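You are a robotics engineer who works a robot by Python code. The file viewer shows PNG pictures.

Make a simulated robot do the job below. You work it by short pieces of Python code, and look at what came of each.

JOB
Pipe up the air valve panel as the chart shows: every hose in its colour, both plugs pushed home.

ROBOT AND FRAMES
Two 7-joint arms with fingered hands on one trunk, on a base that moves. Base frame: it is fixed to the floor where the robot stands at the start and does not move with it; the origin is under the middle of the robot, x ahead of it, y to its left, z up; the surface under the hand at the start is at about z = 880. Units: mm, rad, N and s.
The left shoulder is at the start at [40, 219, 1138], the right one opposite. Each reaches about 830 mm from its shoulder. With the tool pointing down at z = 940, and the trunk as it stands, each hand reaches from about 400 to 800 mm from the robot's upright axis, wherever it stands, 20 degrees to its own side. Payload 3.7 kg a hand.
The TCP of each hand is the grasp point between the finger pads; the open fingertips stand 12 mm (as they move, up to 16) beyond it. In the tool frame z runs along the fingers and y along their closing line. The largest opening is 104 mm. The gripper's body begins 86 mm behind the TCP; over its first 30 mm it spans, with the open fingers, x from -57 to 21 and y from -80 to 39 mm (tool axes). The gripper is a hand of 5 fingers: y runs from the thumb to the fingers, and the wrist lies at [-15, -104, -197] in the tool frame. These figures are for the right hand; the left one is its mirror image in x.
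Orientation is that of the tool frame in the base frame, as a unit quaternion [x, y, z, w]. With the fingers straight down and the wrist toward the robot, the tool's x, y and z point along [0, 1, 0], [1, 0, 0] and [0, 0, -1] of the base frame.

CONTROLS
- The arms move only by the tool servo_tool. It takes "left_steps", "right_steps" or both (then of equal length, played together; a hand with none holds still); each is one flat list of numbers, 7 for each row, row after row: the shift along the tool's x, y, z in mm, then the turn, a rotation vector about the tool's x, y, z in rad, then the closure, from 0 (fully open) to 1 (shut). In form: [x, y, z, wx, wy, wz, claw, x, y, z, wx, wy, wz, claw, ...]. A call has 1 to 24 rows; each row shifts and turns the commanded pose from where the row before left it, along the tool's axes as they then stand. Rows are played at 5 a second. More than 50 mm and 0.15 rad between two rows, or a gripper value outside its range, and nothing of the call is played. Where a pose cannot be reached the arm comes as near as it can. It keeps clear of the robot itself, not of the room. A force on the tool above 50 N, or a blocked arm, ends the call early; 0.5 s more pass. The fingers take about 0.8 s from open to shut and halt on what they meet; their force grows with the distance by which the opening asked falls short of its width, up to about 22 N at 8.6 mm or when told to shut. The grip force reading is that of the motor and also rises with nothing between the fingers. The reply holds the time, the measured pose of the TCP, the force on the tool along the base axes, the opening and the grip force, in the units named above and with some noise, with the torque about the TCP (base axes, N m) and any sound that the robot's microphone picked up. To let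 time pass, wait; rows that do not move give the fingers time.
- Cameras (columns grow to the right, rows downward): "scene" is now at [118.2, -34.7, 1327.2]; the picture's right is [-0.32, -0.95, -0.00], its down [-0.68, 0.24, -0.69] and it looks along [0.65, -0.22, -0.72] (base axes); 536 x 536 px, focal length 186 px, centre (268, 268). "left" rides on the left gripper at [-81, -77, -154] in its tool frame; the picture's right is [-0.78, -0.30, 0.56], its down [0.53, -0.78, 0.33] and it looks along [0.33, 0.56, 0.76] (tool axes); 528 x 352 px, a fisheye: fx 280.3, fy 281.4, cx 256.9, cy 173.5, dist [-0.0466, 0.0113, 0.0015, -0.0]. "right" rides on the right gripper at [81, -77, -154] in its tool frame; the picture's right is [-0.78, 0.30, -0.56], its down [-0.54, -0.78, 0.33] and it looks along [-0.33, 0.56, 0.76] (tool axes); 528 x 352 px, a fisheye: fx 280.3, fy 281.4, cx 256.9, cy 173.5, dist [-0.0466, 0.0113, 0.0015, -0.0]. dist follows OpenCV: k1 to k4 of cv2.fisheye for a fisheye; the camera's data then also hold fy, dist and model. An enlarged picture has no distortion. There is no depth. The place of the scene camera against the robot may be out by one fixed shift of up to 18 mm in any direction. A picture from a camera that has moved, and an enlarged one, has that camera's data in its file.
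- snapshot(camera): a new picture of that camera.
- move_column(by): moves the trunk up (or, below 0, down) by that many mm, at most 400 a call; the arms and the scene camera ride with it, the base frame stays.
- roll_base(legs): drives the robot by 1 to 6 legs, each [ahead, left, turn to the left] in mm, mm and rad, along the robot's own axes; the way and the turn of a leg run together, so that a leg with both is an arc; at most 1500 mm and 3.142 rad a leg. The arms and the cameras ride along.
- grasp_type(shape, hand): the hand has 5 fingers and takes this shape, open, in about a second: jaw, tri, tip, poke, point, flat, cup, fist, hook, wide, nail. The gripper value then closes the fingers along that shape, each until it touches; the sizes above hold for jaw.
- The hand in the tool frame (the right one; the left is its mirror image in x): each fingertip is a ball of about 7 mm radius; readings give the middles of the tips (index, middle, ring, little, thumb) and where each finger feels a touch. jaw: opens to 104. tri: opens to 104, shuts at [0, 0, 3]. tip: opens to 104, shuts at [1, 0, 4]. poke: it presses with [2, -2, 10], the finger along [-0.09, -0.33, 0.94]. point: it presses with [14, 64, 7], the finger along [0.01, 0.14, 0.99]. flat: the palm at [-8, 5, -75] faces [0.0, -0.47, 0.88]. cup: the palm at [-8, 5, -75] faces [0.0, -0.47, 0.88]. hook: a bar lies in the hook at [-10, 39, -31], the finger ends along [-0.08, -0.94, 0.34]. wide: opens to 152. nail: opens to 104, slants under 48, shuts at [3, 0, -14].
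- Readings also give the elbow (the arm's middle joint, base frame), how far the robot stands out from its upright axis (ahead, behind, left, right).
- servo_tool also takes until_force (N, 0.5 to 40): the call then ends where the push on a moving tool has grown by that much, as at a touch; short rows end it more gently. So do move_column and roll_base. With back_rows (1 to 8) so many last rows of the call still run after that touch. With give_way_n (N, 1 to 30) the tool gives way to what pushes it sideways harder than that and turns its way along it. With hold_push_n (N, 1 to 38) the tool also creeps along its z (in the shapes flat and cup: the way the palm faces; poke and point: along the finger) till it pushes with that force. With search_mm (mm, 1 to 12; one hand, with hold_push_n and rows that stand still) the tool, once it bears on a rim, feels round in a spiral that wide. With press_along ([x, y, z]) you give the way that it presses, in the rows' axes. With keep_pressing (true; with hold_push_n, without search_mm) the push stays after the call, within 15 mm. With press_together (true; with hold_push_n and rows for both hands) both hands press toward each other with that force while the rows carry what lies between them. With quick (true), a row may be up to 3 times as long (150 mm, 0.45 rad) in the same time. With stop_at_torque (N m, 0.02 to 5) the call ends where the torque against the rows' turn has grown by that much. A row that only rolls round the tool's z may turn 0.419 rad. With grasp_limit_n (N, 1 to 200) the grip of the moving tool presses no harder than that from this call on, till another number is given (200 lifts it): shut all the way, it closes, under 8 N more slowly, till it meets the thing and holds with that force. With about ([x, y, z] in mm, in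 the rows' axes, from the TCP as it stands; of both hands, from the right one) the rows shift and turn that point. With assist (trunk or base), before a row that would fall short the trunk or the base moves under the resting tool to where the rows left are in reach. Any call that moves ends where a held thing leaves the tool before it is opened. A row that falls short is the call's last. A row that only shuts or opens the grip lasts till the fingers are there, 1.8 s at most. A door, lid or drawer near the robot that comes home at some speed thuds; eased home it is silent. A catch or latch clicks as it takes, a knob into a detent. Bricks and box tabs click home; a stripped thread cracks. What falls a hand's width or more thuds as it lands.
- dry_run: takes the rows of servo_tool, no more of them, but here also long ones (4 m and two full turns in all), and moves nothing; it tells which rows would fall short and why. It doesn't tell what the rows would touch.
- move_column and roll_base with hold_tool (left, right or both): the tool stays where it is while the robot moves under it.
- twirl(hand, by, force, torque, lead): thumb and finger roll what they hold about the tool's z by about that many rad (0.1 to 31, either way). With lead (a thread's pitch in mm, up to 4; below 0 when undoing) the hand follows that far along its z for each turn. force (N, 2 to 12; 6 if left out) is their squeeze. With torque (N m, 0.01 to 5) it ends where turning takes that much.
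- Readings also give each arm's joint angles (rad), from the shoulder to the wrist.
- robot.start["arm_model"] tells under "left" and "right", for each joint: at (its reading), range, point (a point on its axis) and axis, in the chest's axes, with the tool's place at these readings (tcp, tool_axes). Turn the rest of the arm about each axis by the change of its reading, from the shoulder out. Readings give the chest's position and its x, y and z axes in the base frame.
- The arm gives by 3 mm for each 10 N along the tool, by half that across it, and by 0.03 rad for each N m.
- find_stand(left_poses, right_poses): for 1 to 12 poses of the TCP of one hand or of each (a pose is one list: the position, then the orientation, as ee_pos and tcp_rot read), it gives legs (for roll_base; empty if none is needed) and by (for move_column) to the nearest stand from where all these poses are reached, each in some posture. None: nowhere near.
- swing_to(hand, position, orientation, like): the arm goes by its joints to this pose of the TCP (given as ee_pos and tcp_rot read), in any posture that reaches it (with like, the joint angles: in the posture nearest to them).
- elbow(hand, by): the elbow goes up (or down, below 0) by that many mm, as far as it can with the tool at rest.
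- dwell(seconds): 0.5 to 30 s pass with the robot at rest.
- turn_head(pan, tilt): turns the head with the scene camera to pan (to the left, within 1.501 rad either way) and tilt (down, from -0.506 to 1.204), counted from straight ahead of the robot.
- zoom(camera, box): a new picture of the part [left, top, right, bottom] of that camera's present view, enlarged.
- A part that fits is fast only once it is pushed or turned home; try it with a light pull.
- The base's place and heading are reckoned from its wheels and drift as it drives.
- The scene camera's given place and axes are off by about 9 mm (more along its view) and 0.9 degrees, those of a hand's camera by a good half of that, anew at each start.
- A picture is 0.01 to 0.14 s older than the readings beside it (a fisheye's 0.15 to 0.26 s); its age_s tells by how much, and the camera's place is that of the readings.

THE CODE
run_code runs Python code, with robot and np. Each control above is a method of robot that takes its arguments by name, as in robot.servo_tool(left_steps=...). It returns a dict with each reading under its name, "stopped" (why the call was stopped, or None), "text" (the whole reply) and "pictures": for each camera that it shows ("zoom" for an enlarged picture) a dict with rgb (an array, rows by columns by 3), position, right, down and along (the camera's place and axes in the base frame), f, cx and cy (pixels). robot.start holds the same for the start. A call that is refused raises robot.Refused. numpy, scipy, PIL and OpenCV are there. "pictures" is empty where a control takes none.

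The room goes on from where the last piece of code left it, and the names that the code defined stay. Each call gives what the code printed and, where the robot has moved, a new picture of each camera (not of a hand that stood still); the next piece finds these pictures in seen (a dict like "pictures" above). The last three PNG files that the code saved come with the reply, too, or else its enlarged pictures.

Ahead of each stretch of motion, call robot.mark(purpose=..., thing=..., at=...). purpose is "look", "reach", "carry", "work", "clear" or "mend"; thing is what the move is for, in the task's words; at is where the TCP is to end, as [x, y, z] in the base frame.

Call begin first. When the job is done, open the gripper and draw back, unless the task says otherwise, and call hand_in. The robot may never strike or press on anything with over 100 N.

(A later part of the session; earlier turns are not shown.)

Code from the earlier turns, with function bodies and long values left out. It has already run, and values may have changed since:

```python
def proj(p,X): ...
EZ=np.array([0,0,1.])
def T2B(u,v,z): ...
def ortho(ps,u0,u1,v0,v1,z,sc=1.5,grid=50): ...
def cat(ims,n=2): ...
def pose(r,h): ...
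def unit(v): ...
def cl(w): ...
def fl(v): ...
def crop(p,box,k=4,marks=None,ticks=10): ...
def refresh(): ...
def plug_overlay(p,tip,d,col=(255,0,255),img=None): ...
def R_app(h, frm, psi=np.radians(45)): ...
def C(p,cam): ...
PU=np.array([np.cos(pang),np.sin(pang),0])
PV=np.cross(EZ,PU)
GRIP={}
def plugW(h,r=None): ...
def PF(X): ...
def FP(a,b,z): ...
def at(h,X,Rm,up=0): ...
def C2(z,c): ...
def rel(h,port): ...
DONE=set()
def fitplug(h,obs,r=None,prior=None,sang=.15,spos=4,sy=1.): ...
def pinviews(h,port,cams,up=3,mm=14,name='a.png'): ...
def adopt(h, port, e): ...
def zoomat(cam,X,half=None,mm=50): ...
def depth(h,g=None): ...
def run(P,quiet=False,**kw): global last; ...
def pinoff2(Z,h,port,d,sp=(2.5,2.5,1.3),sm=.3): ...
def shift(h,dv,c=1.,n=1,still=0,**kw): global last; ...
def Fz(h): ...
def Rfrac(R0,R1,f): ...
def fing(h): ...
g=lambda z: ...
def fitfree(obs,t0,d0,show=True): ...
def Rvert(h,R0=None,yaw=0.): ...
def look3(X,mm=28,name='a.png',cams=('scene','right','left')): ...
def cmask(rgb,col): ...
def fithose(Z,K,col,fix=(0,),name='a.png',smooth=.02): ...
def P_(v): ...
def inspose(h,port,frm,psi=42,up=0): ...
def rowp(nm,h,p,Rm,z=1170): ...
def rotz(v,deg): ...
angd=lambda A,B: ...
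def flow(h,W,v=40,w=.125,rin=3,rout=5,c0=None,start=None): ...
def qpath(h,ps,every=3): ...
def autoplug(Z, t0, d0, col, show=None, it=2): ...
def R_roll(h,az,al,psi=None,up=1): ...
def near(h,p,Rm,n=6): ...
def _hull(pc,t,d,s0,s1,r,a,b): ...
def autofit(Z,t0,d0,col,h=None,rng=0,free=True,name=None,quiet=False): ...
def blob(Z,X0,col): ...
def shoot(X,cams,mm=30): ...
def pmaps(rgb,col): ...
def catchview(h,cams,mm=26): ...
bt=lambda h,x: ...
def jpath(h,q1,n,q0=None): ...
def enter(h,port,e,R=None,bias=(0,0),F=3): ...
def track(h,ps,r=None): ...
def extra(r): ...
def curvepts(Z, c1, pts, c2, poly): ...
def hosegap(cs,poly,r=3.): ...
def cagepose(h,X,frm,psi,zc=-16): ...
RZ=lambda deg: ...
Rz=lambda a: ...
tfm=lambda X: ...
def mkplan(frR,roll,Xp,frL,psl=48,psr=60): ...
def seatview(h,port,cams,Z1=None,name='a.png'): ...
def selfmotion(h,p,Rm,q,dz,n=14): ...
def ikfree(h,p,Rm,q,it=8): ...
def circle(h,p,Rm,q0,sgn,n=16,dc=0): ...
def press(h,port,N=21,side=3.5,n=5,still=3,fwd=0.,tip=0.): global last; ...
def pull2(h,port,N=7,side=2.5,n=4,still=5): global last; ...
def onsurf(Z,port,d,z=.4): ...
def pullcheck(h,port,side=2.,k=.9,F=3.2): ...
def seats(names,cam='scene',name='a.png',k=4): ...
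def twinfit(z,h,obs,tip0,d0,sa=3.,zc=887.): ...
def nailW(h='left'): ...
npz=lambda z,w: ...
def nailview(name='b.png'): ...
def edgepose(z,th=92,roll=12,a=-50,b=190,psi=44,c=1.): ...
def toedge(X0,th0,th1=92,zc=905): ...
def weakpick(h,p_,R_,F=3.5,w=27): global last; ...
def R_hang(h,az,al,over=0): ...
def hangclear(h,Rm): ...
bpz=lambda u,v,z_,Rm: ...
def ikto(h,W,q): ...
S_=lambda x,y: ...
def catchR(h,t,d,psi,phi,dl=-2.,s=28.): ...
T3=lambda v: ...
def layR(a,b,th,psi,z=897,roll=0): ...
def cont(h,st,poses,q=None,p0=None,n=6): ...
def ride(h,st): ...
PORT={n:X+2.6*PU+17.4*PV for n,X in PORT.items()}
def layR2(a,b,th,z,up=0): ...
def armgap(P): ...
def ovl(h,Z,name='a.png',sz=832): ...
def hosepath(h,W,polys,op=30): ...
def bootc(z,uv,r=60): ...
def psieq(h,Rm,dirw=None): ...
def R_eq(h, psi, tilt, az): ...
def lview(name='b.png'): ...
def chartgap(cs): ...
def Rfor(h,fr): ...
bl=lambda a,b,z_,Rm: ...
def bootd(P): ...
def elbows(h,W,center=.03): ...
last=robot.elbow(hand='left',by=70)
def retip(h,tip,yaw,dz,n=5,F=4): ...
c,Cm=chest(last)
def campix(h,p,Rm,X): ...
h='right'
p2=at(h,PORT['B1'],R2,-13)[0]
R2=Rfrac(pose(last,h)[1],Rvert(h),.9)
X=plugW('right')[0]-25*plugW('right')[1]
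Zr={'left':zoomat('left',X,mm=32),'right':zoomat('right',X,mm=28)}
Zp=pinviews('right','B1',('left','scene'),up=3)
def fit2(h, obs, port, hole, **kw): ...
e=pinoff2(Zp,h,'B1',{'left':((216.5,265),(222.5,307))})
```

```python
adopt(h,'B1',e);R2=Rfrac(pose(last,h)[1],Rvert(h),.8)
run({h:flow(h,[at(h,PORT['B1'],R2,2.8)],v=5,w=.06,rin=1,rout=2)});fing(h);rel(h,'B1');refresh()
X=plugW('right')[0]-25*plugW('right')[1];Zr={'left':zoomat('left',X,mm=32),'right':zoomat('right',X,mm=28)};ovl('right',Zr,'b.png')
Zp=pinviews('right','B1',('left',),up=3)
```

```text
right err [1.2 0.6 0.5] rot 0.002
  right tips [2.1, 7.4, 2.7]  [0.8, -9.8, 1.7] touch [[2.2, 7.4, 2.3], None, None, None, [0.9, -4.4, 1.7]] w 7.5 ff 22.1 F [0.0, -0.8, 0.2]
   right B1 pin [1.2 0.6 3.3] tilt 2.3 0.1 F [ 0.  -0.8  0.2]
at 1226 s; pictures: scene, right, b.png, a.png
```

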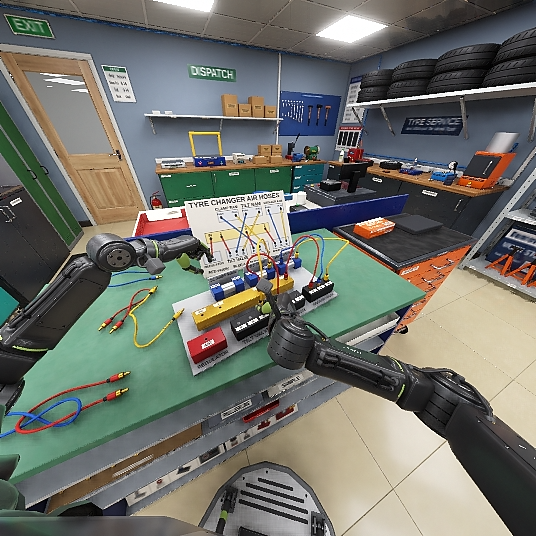

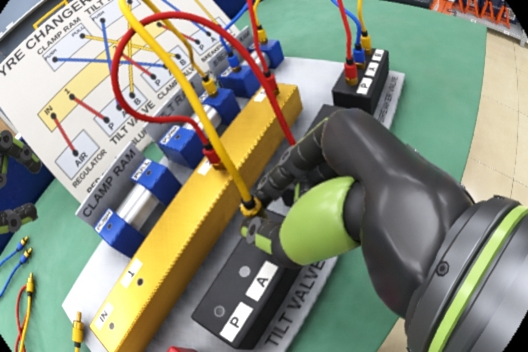

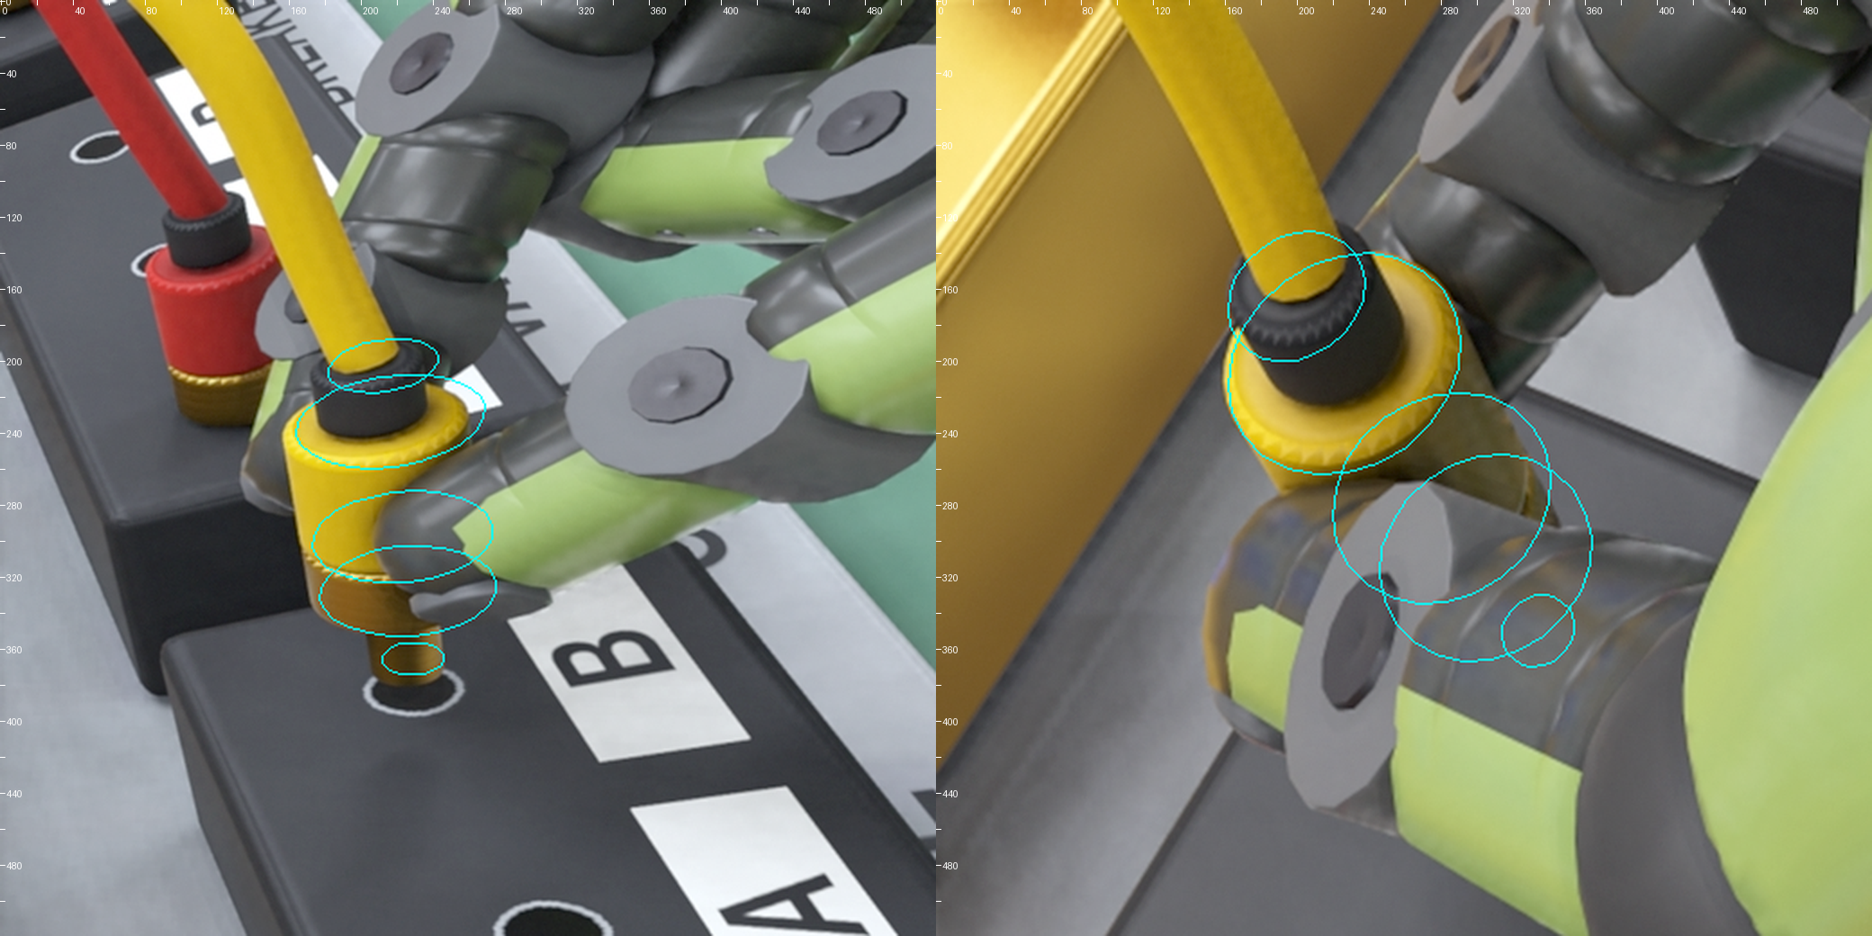

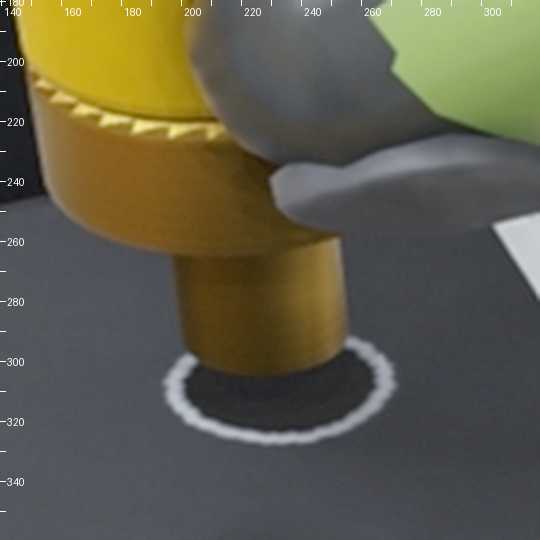

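```python
e=fit2(h,[(Zr['left'],'left',0,(226,372)),(Zr['left'],'left',47,(204,205)),(Zr['right'],'right',47,(202,158)),(Zr['right'],'right',40,(225,198))],'B1',{'left':(230,383)},sy=1.5,spos=3,sang=.2)
e=pinoff2(Zp,h,'B1',{'left':((228,292),(233,308.5))})
e2=enter(h,'B1',e,bias=(.7,.2));Zp=pinviews('right','B1',('left',),up=0)
```

```text
right tip [-24.6   2.8  22.2] centre [-0.6  0.7  4.3] y0 0.1 psi 53.2 side 4.2 res/sigma [ 0.   0.   0.1  0.  -0.1  0.2 -0.1 -0.3]
   right depth offset -0.3 (+ is outward), grip 31.3 from tip, y 0.6
   right B1 pin [0.1 0.4 3.5] tilt 0.7 -0.3 F [ 0.  -0.8  0.2]
pin offset [-0.1  0.4  3.4] model [0.1 0.4 3.5] res/sig [-0.1 -0.  -0.  -0.  -0. ] sd [1.1 0.4 1.2]
   right B1 pin [-0.7 -1.1  1.1] tilt 0.6 -0.4 F [ 0.1  0.2 -1.1]
  >> ["stopped in row 4 (right hand): the force on the tool changed by as much as was asked; the commanded pose now lies on the row's line, as far along as the tool got"]
   right B1 pin [ 2.6  0.8 -3.6] tilt 0.7 -0.3 F [ 0.1 -0.5  0.7]
  right tips [1.8, 9.0, 3.0]  [2.8, -10.1, 1.5] touch [[2.7, 8.1, 3.2], None, None, None, [2.6, -4.5, 1.7]] w 7.3 ff 22.2 F [0.1, -0.5, 0.7]
  thumb moved [ 2.  -0.3 -0.2]
at 1228 s; pictures: scene, right, a.png
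```

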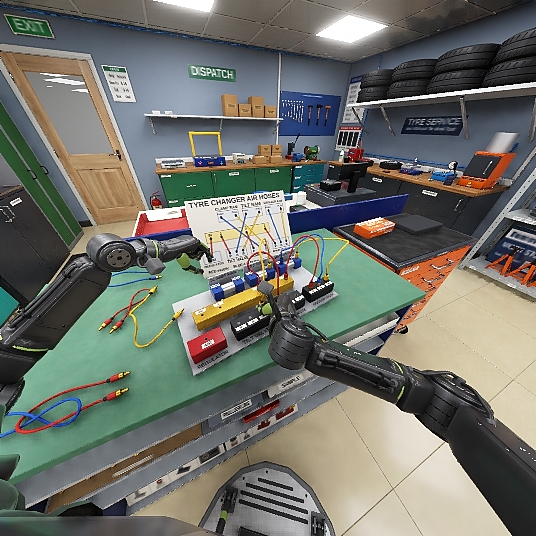

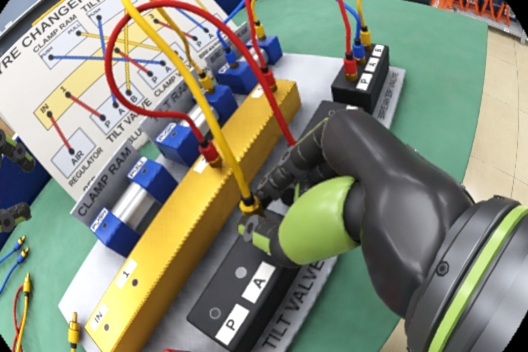

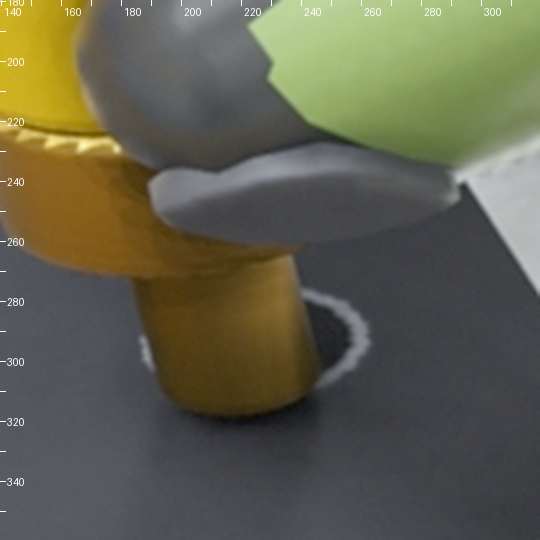

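```python
pc=C(Zp['left'],'left');X=PORT['B1'];u0=proj(pc,X);J=np.c_[proj(pc,X+PU)-u0,proj(pc,X+PV)-u0,proj(pc,X+EZ)-u0];print(J.round(1))
print(np.linalg.solve(J[:,:2],np.array([219,305.])-[225,293]-.7*J[:,2]))
X=plugW('right')[0]-25*plugW('right')[1];Zr={'left':zoomat('left',X,mm=32),'right':zoomat('right',X,mm=28)};ovl('right',Zr,'b.png')
```

```text
[[-2.5 -8.9 -0.5]
 [-4.4  1.6 -4.3]]
[-2.9  1.5]
at 1228 s; pictures: b.png
```

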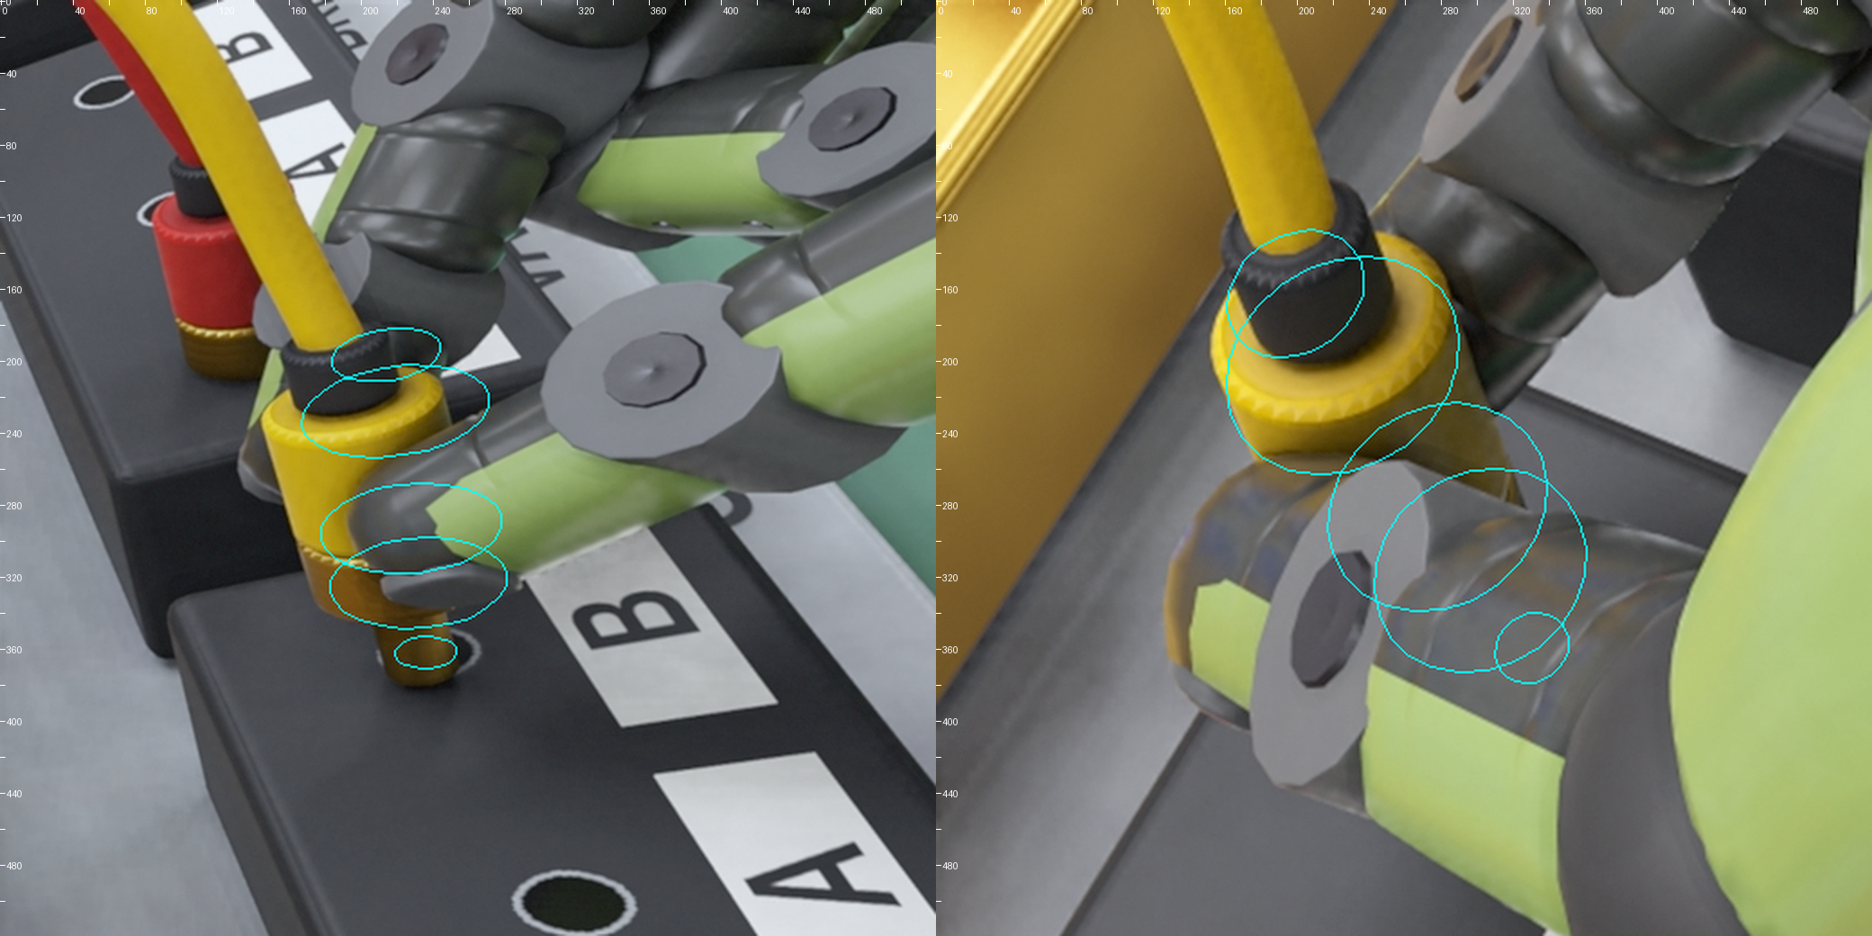

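```python
shift(h,3.0*PU-1.6*PV+.3*EZ,n=3,still=1);rel(h,'B1');fing(h);Zp=pinviews('right','B1',('left',),up=0)
```

```text
right B1 pin [ 4.5 -0.3 -5.2] tilt 0.7 -0.4 F [0.4 0.  0.1]
  right tips [2.7, 8.5, 2.8]  [1.8, -10.1, 2.0] touch [[2.3, 7.3, 3.1], None, None, None, [1.8, -6.1, 2.7]] w 7.5 ff 21.3 F [0.4, 0.0, 0.1]
at 1229 s; pictures: scene, a.png
```

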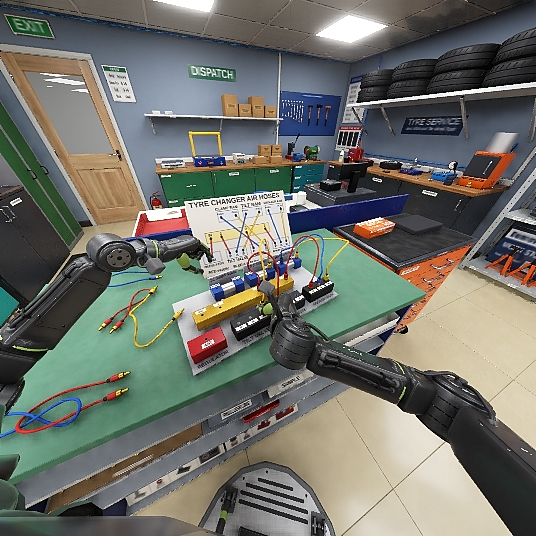

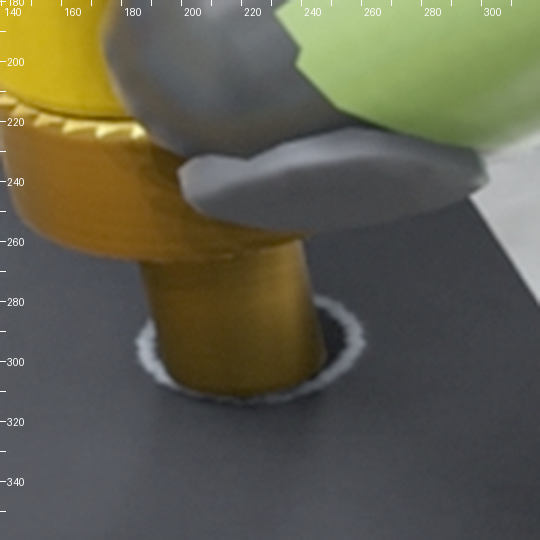

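```python
shift(h,.7*PU-.3*PV-2.0*EZ,n=2,still=1);rel(h,'B1');fing(h);Zp=pinviews('right','B1',('left',),up=0)
```

```text
right B1 pin [ 6.3 -0.1 -5. ] tilt 0.7 -0.3 F [-0.7 -0.2  0.3]
  right tips [2.7, 8.5, 2.8]  [1.8, -10.1, 2.0] touch [[2.2, 7.2, 3.4], None, None, None, [2.2, -6.5, 2.9]] w 7.5 ff 22.1 F [-0.7, -0.2, 0.3]
at 1230 s; pictures: scene, a.png
```

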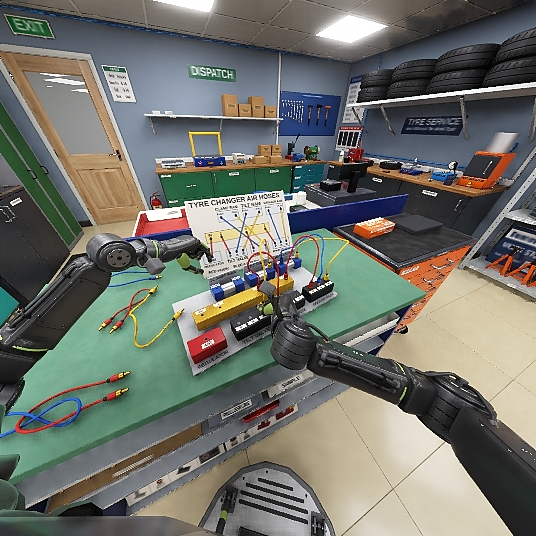

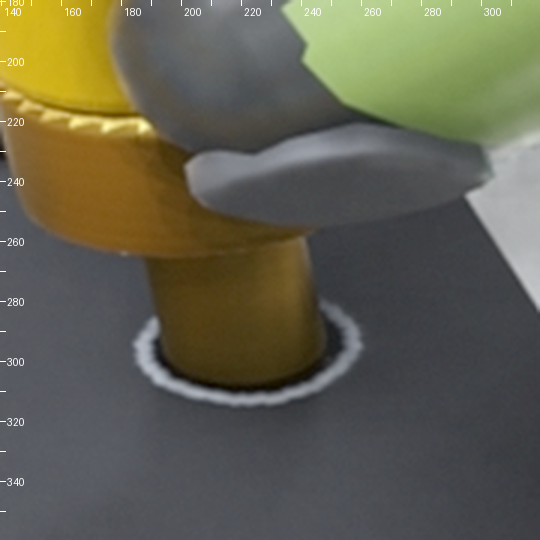

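```python
X=PORT['B1']+22*EZ;Zr={'left':zoomat('left',X,mm=32),'right':zoomat('right',X,mm=28),'scene':zoomat('scene',X,mm=28)}
cat([crop(g(dict(z,rgb=np.array(plug_overlay(C(z,k),PORT['B1']-2*EZ,-EZ,col=(0,255,255))))),(60,40,460,480),2,ticks=20) for k,z in Zr.items()][:2],2).save('a.png');print(proj(C(Zr['left'],'left'),PORT['B1']),PF(pose(last,h)[0]+pose(last,h)[1]@np.array([1.5,-.8,2.5]))-PF(PORT['B1']))
```

```text
[237.3 357.8] [ 5.  -0.4 27.8]
at 1230 s; pictures: a.png
```

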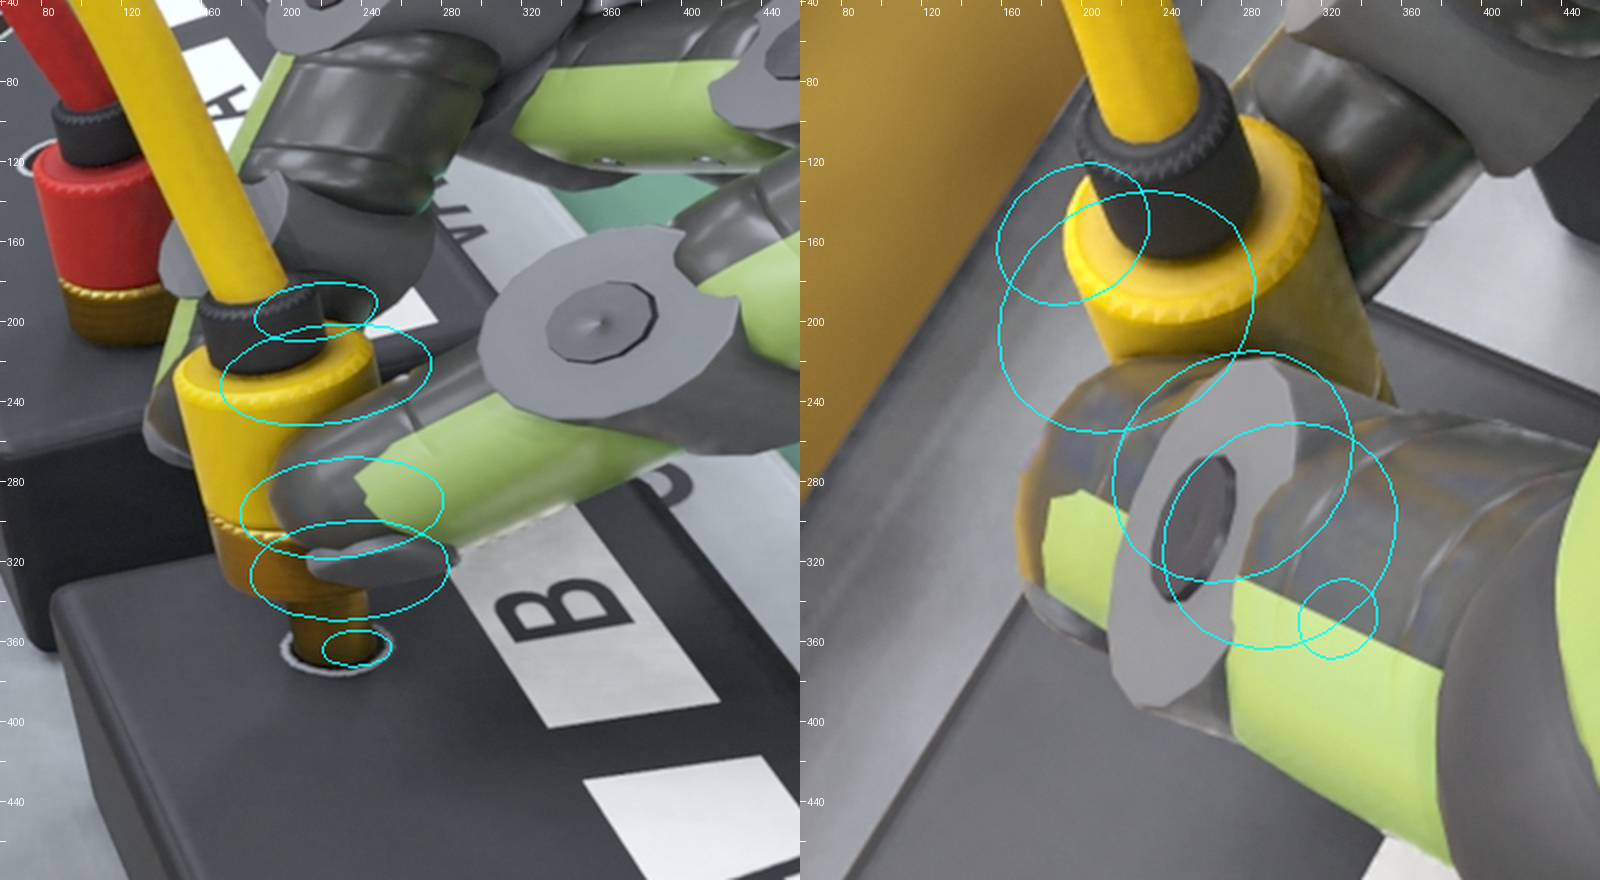

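```python
shift(h,-3.0*PU-.8*PV-4.5*EZ,n=4,still=1,until_force=3);fing(h);print(PF(pose(last,h)[0]+pose(last,h)[1]@np.array([1.5,-.8,2.5]))-PF(PORT['B1']))
Zr={'left':zoomat('left',X,mm=32),'right':zoomat('right',X,mm=28)}
cat([crop(g(dict(z,rgb=np.array(plug_overlay(C(z,k),PORT['B1']-5*EZ,-EZ,col=(0,255,255))))),(60,40,460,480),2,ticks=20) for k,z in Zr.items()][:2],2).save('a.png')
```

```text
>> ["stopped in row 5 (right hand): the force on the tool changed by as much as was asked; the commanded pose now lies on the row's line, as far along as the tool got"]
  right tips [2.7, 8.5, 2.8]  [1.5, -10.5, 2.5] touch [[2.0, 6.9, 3.7], None, None, None, [0.9, -5.8, 3.4]] w 7.3 ff 22.5 F [-1.0, -0.1, 0.2]
[ 2.1 -2.1 26.8]
at 1231 s; pictures: scene, a.png
```

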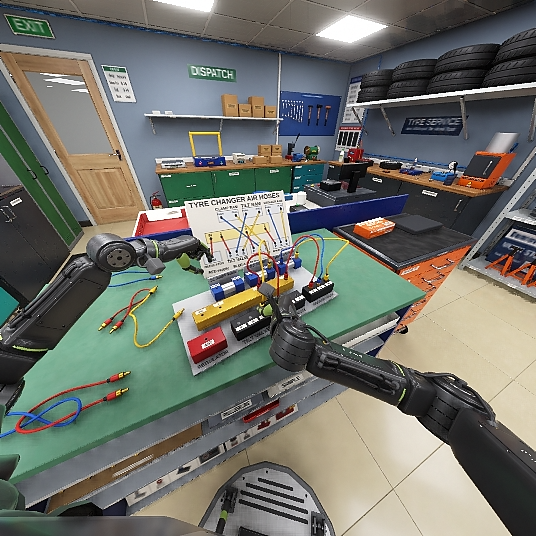

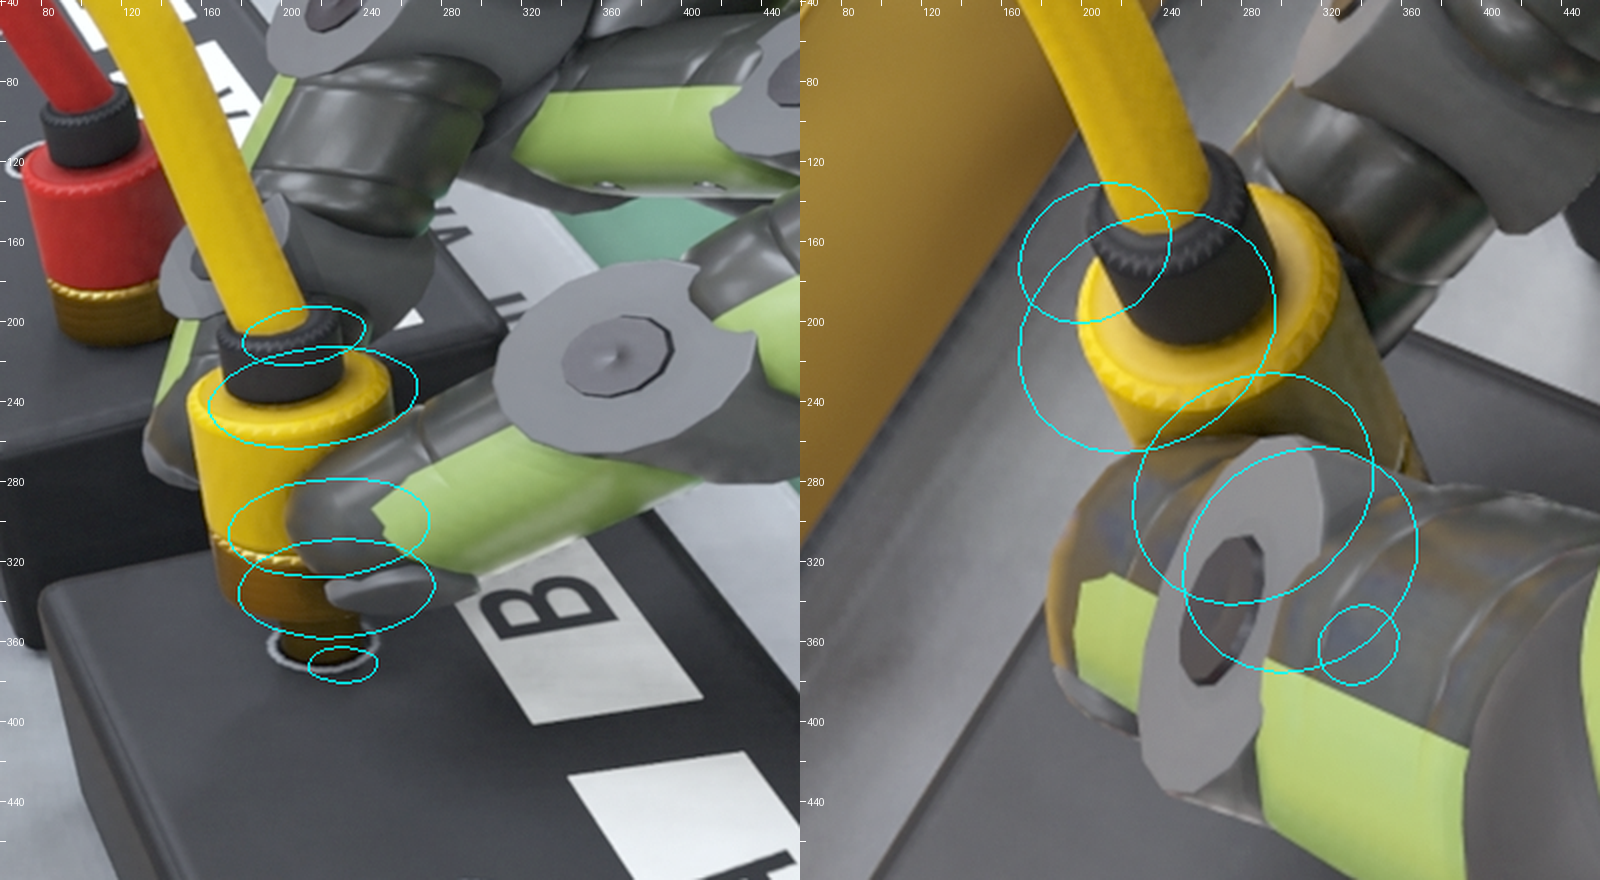

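```python
pp,RR=pose(last,h);GRIP[h]=(RR.T@(PORT['B1']-3.5*EZ-pp),RR.T@(-EZ))
robot.mark(purpose='work',thing='plug into B1',at=fl(pp-10*EZ))
ok=press('right','B1',side=3,tip=5);print(ok);Z1=zoomat('left',PORT['B1']+16*EZ,mm=30);seatview('right','B1',('left','right'))
```

```text
>> ['heard: snap']
   right B1 pin [  0.4  -1.2 -17.7] tilt 1.6 -3.4 F [ 1.   2.1 18.2]
  right tips [2.7, 8.5, 2.8]  [2.0, -11.0, 2.7] touch [[1.6, 7.8, 2.6], None, None, None, [2.9, -6.7, 2.4]] w 8.1 ff 22.0 F [1.1, 2.0, 18.2]
True
at 1233 s; pictures: scene, right, a.png
```

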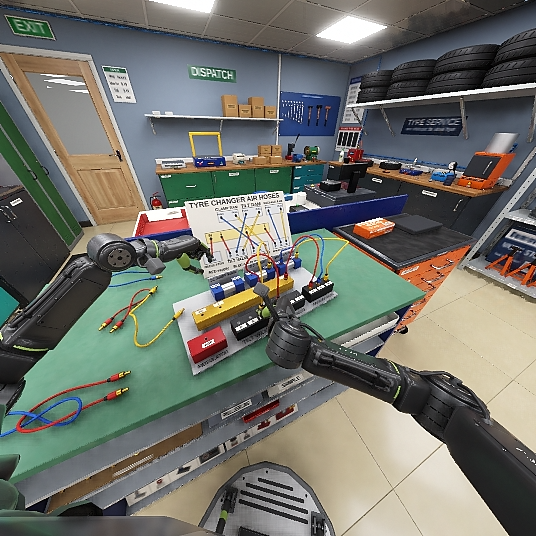

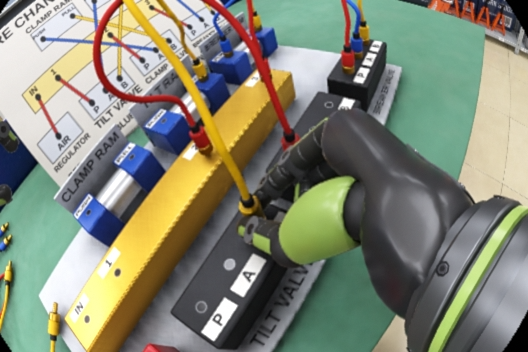

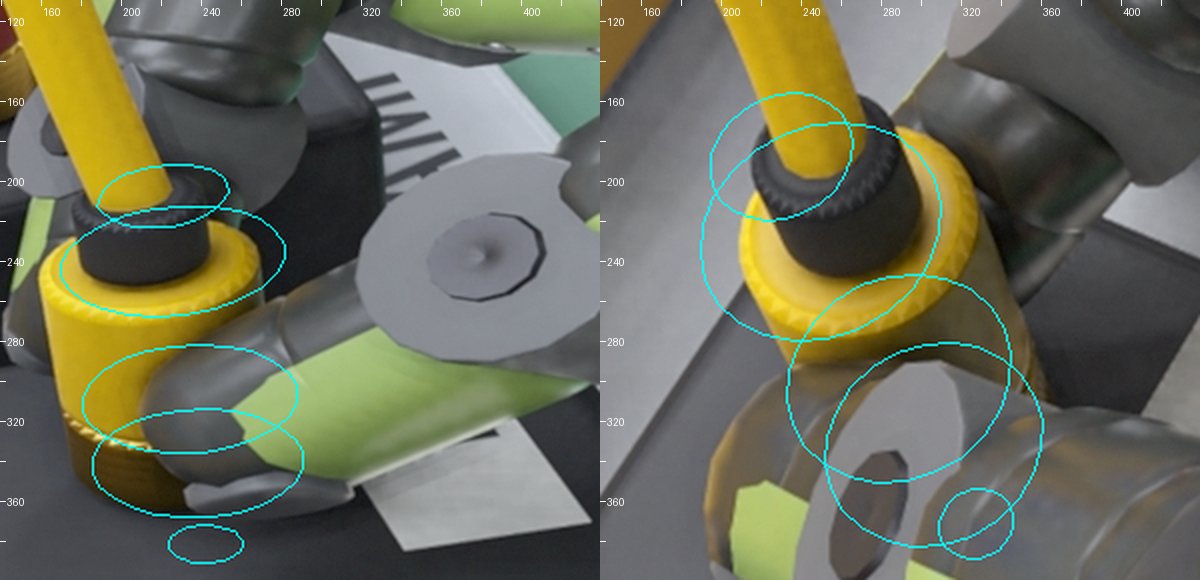

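```python
pullcheck('right','B1',side=2,k=.75);seatview('right','B1',('left',),Z1=Z1)
```

```text
pull F -0.5 rise 5.1
  pull F -3.2 rise 3.8
   right B1 pin [ -0.4  -1.8 -13.9] tilt 1.4 -4.8 F [-2.6  2.  -3.1]
  right tips [2.7, 8.5, 2.8]  [0.6, -10.8, 3.6] touch [[2.0, 7.1, 2.4], None, None, None, [0.7, -6.4, 2.9]] w 7.4 ff 22.2 F [-2.5, 2.2, -3.1]
at 1235 s; pictures: scene, a.png
```

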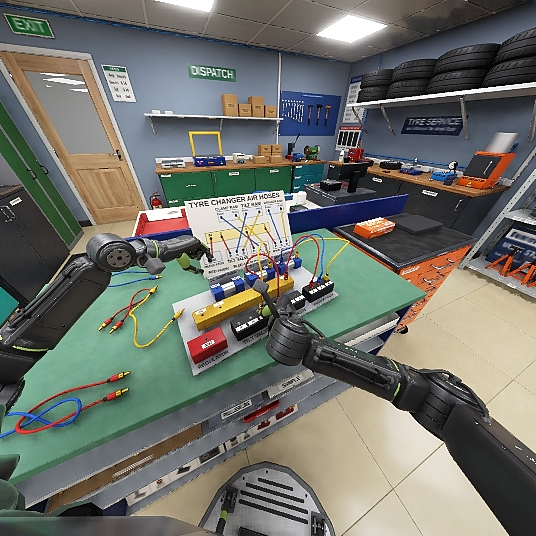

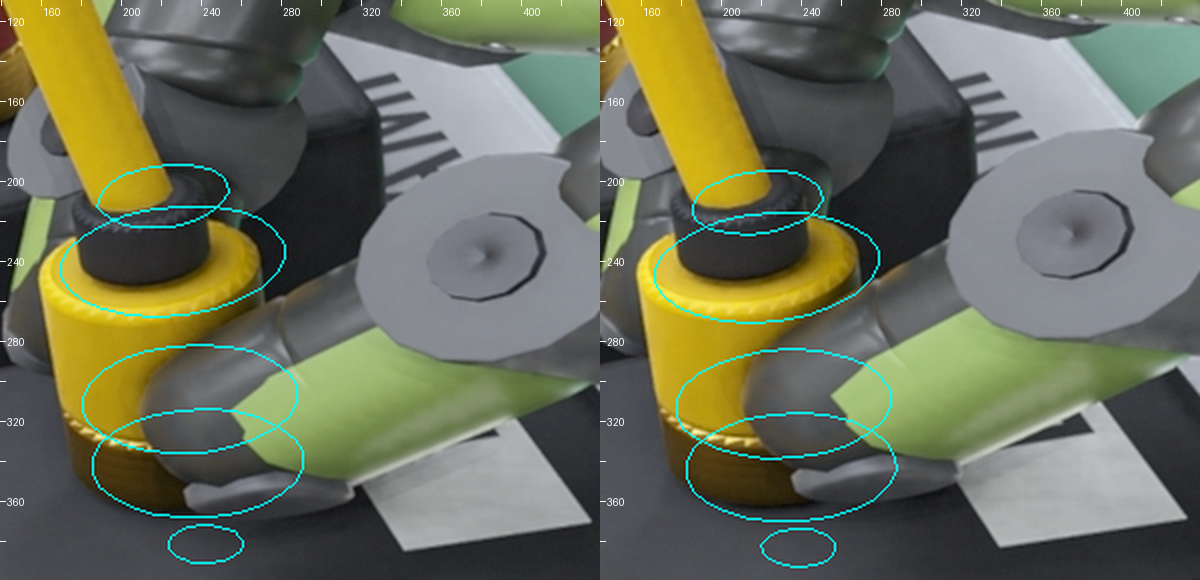

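```python
h='right';DONE.add('B1')
shift(h,-3.5*EZ-2*pose(last,h)[1][:,1],c=1.,n=1,still=1);print(Fz(h));shift(h,0*EZ,c=cl(21),n=1,still=1)
pp,RR=pose(last,h);n_=unit(RR[:,2]*[1,1,0])
W=flow(h,[(pp+4*EZ-16*n_,RR,cl(22)),(pp+25*EZ-55*n_,RR,cl(26)),(FP(215,-105,1040),Rfrac(RR,R_app(h,45,np.radians(50)),.7),cl(29))],v=30,rin=2,rout=4);track(h,W)
robot.mark(purpose='clear',thing='plug in B1',at=fl(W[-1][0]))
run({h:W});seats(['B1','PULL2','P2','M2','M3','PUSH3','P3','A3'],name='a.png')
zs=[zoomat('scene',T2B(u,v,885),mm=130) for u,v in((90,120),(260,120),(300,330),(270,510))]
ortho([C(z,'scene') for z in zs],-60,460,-10,600,884,sc=2).save('b.png')
```

```text
0.6
  track right end [ 0.94  0.66 -0.98  2.35  0.58 -1.31  1.91] min margin 0.16 maxerr 0.0 elbow over table z 9999
   right err [-0.2 -0.5  1.4] rot 0.004
at 1240 s; pictures: scene, right, a.png, b.png
```

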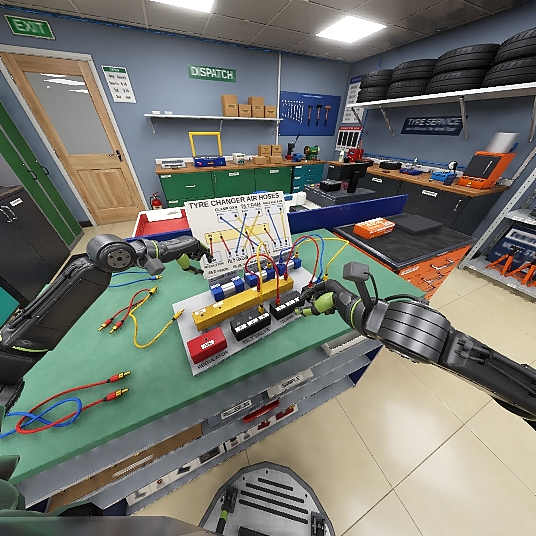

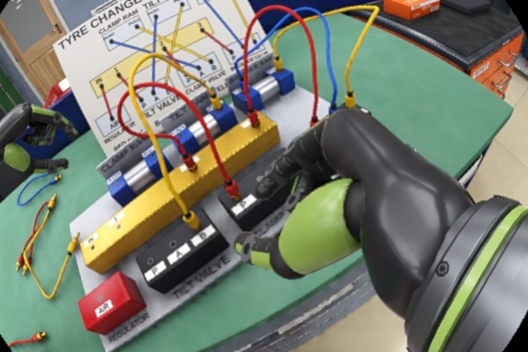

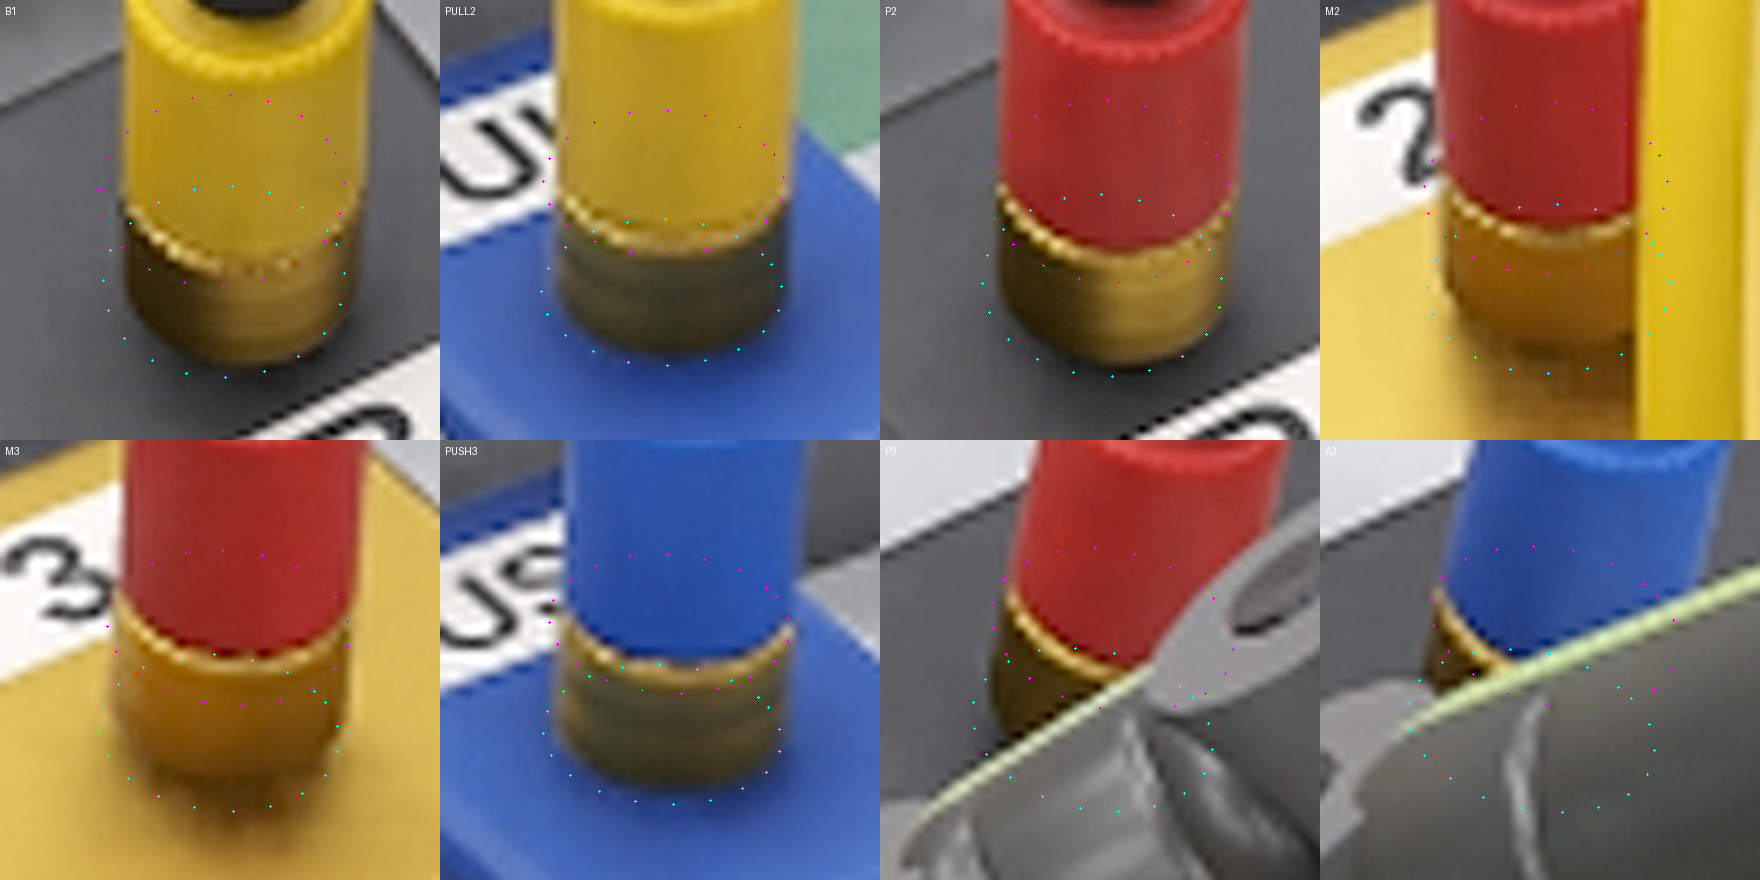

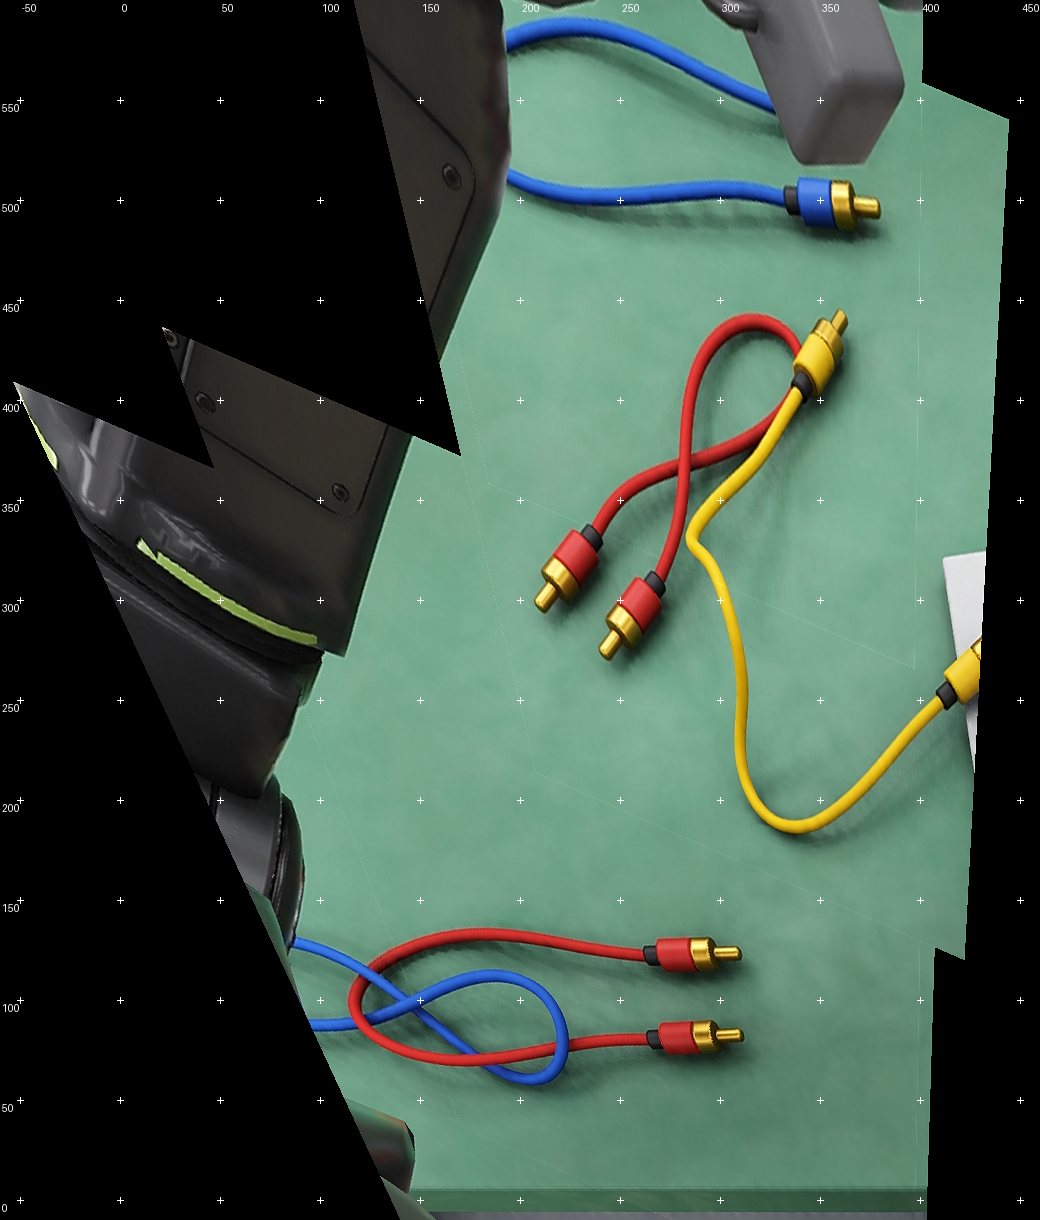

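```python
z=zoomat('scene',T2B(288,103,887),mm=55);o=ortho([C(z,'scene')],240,340,55,155,887.6,sc=8,grid=10);o.save('a.png')
```

```text
at 1240 s; pictures: a.png
```

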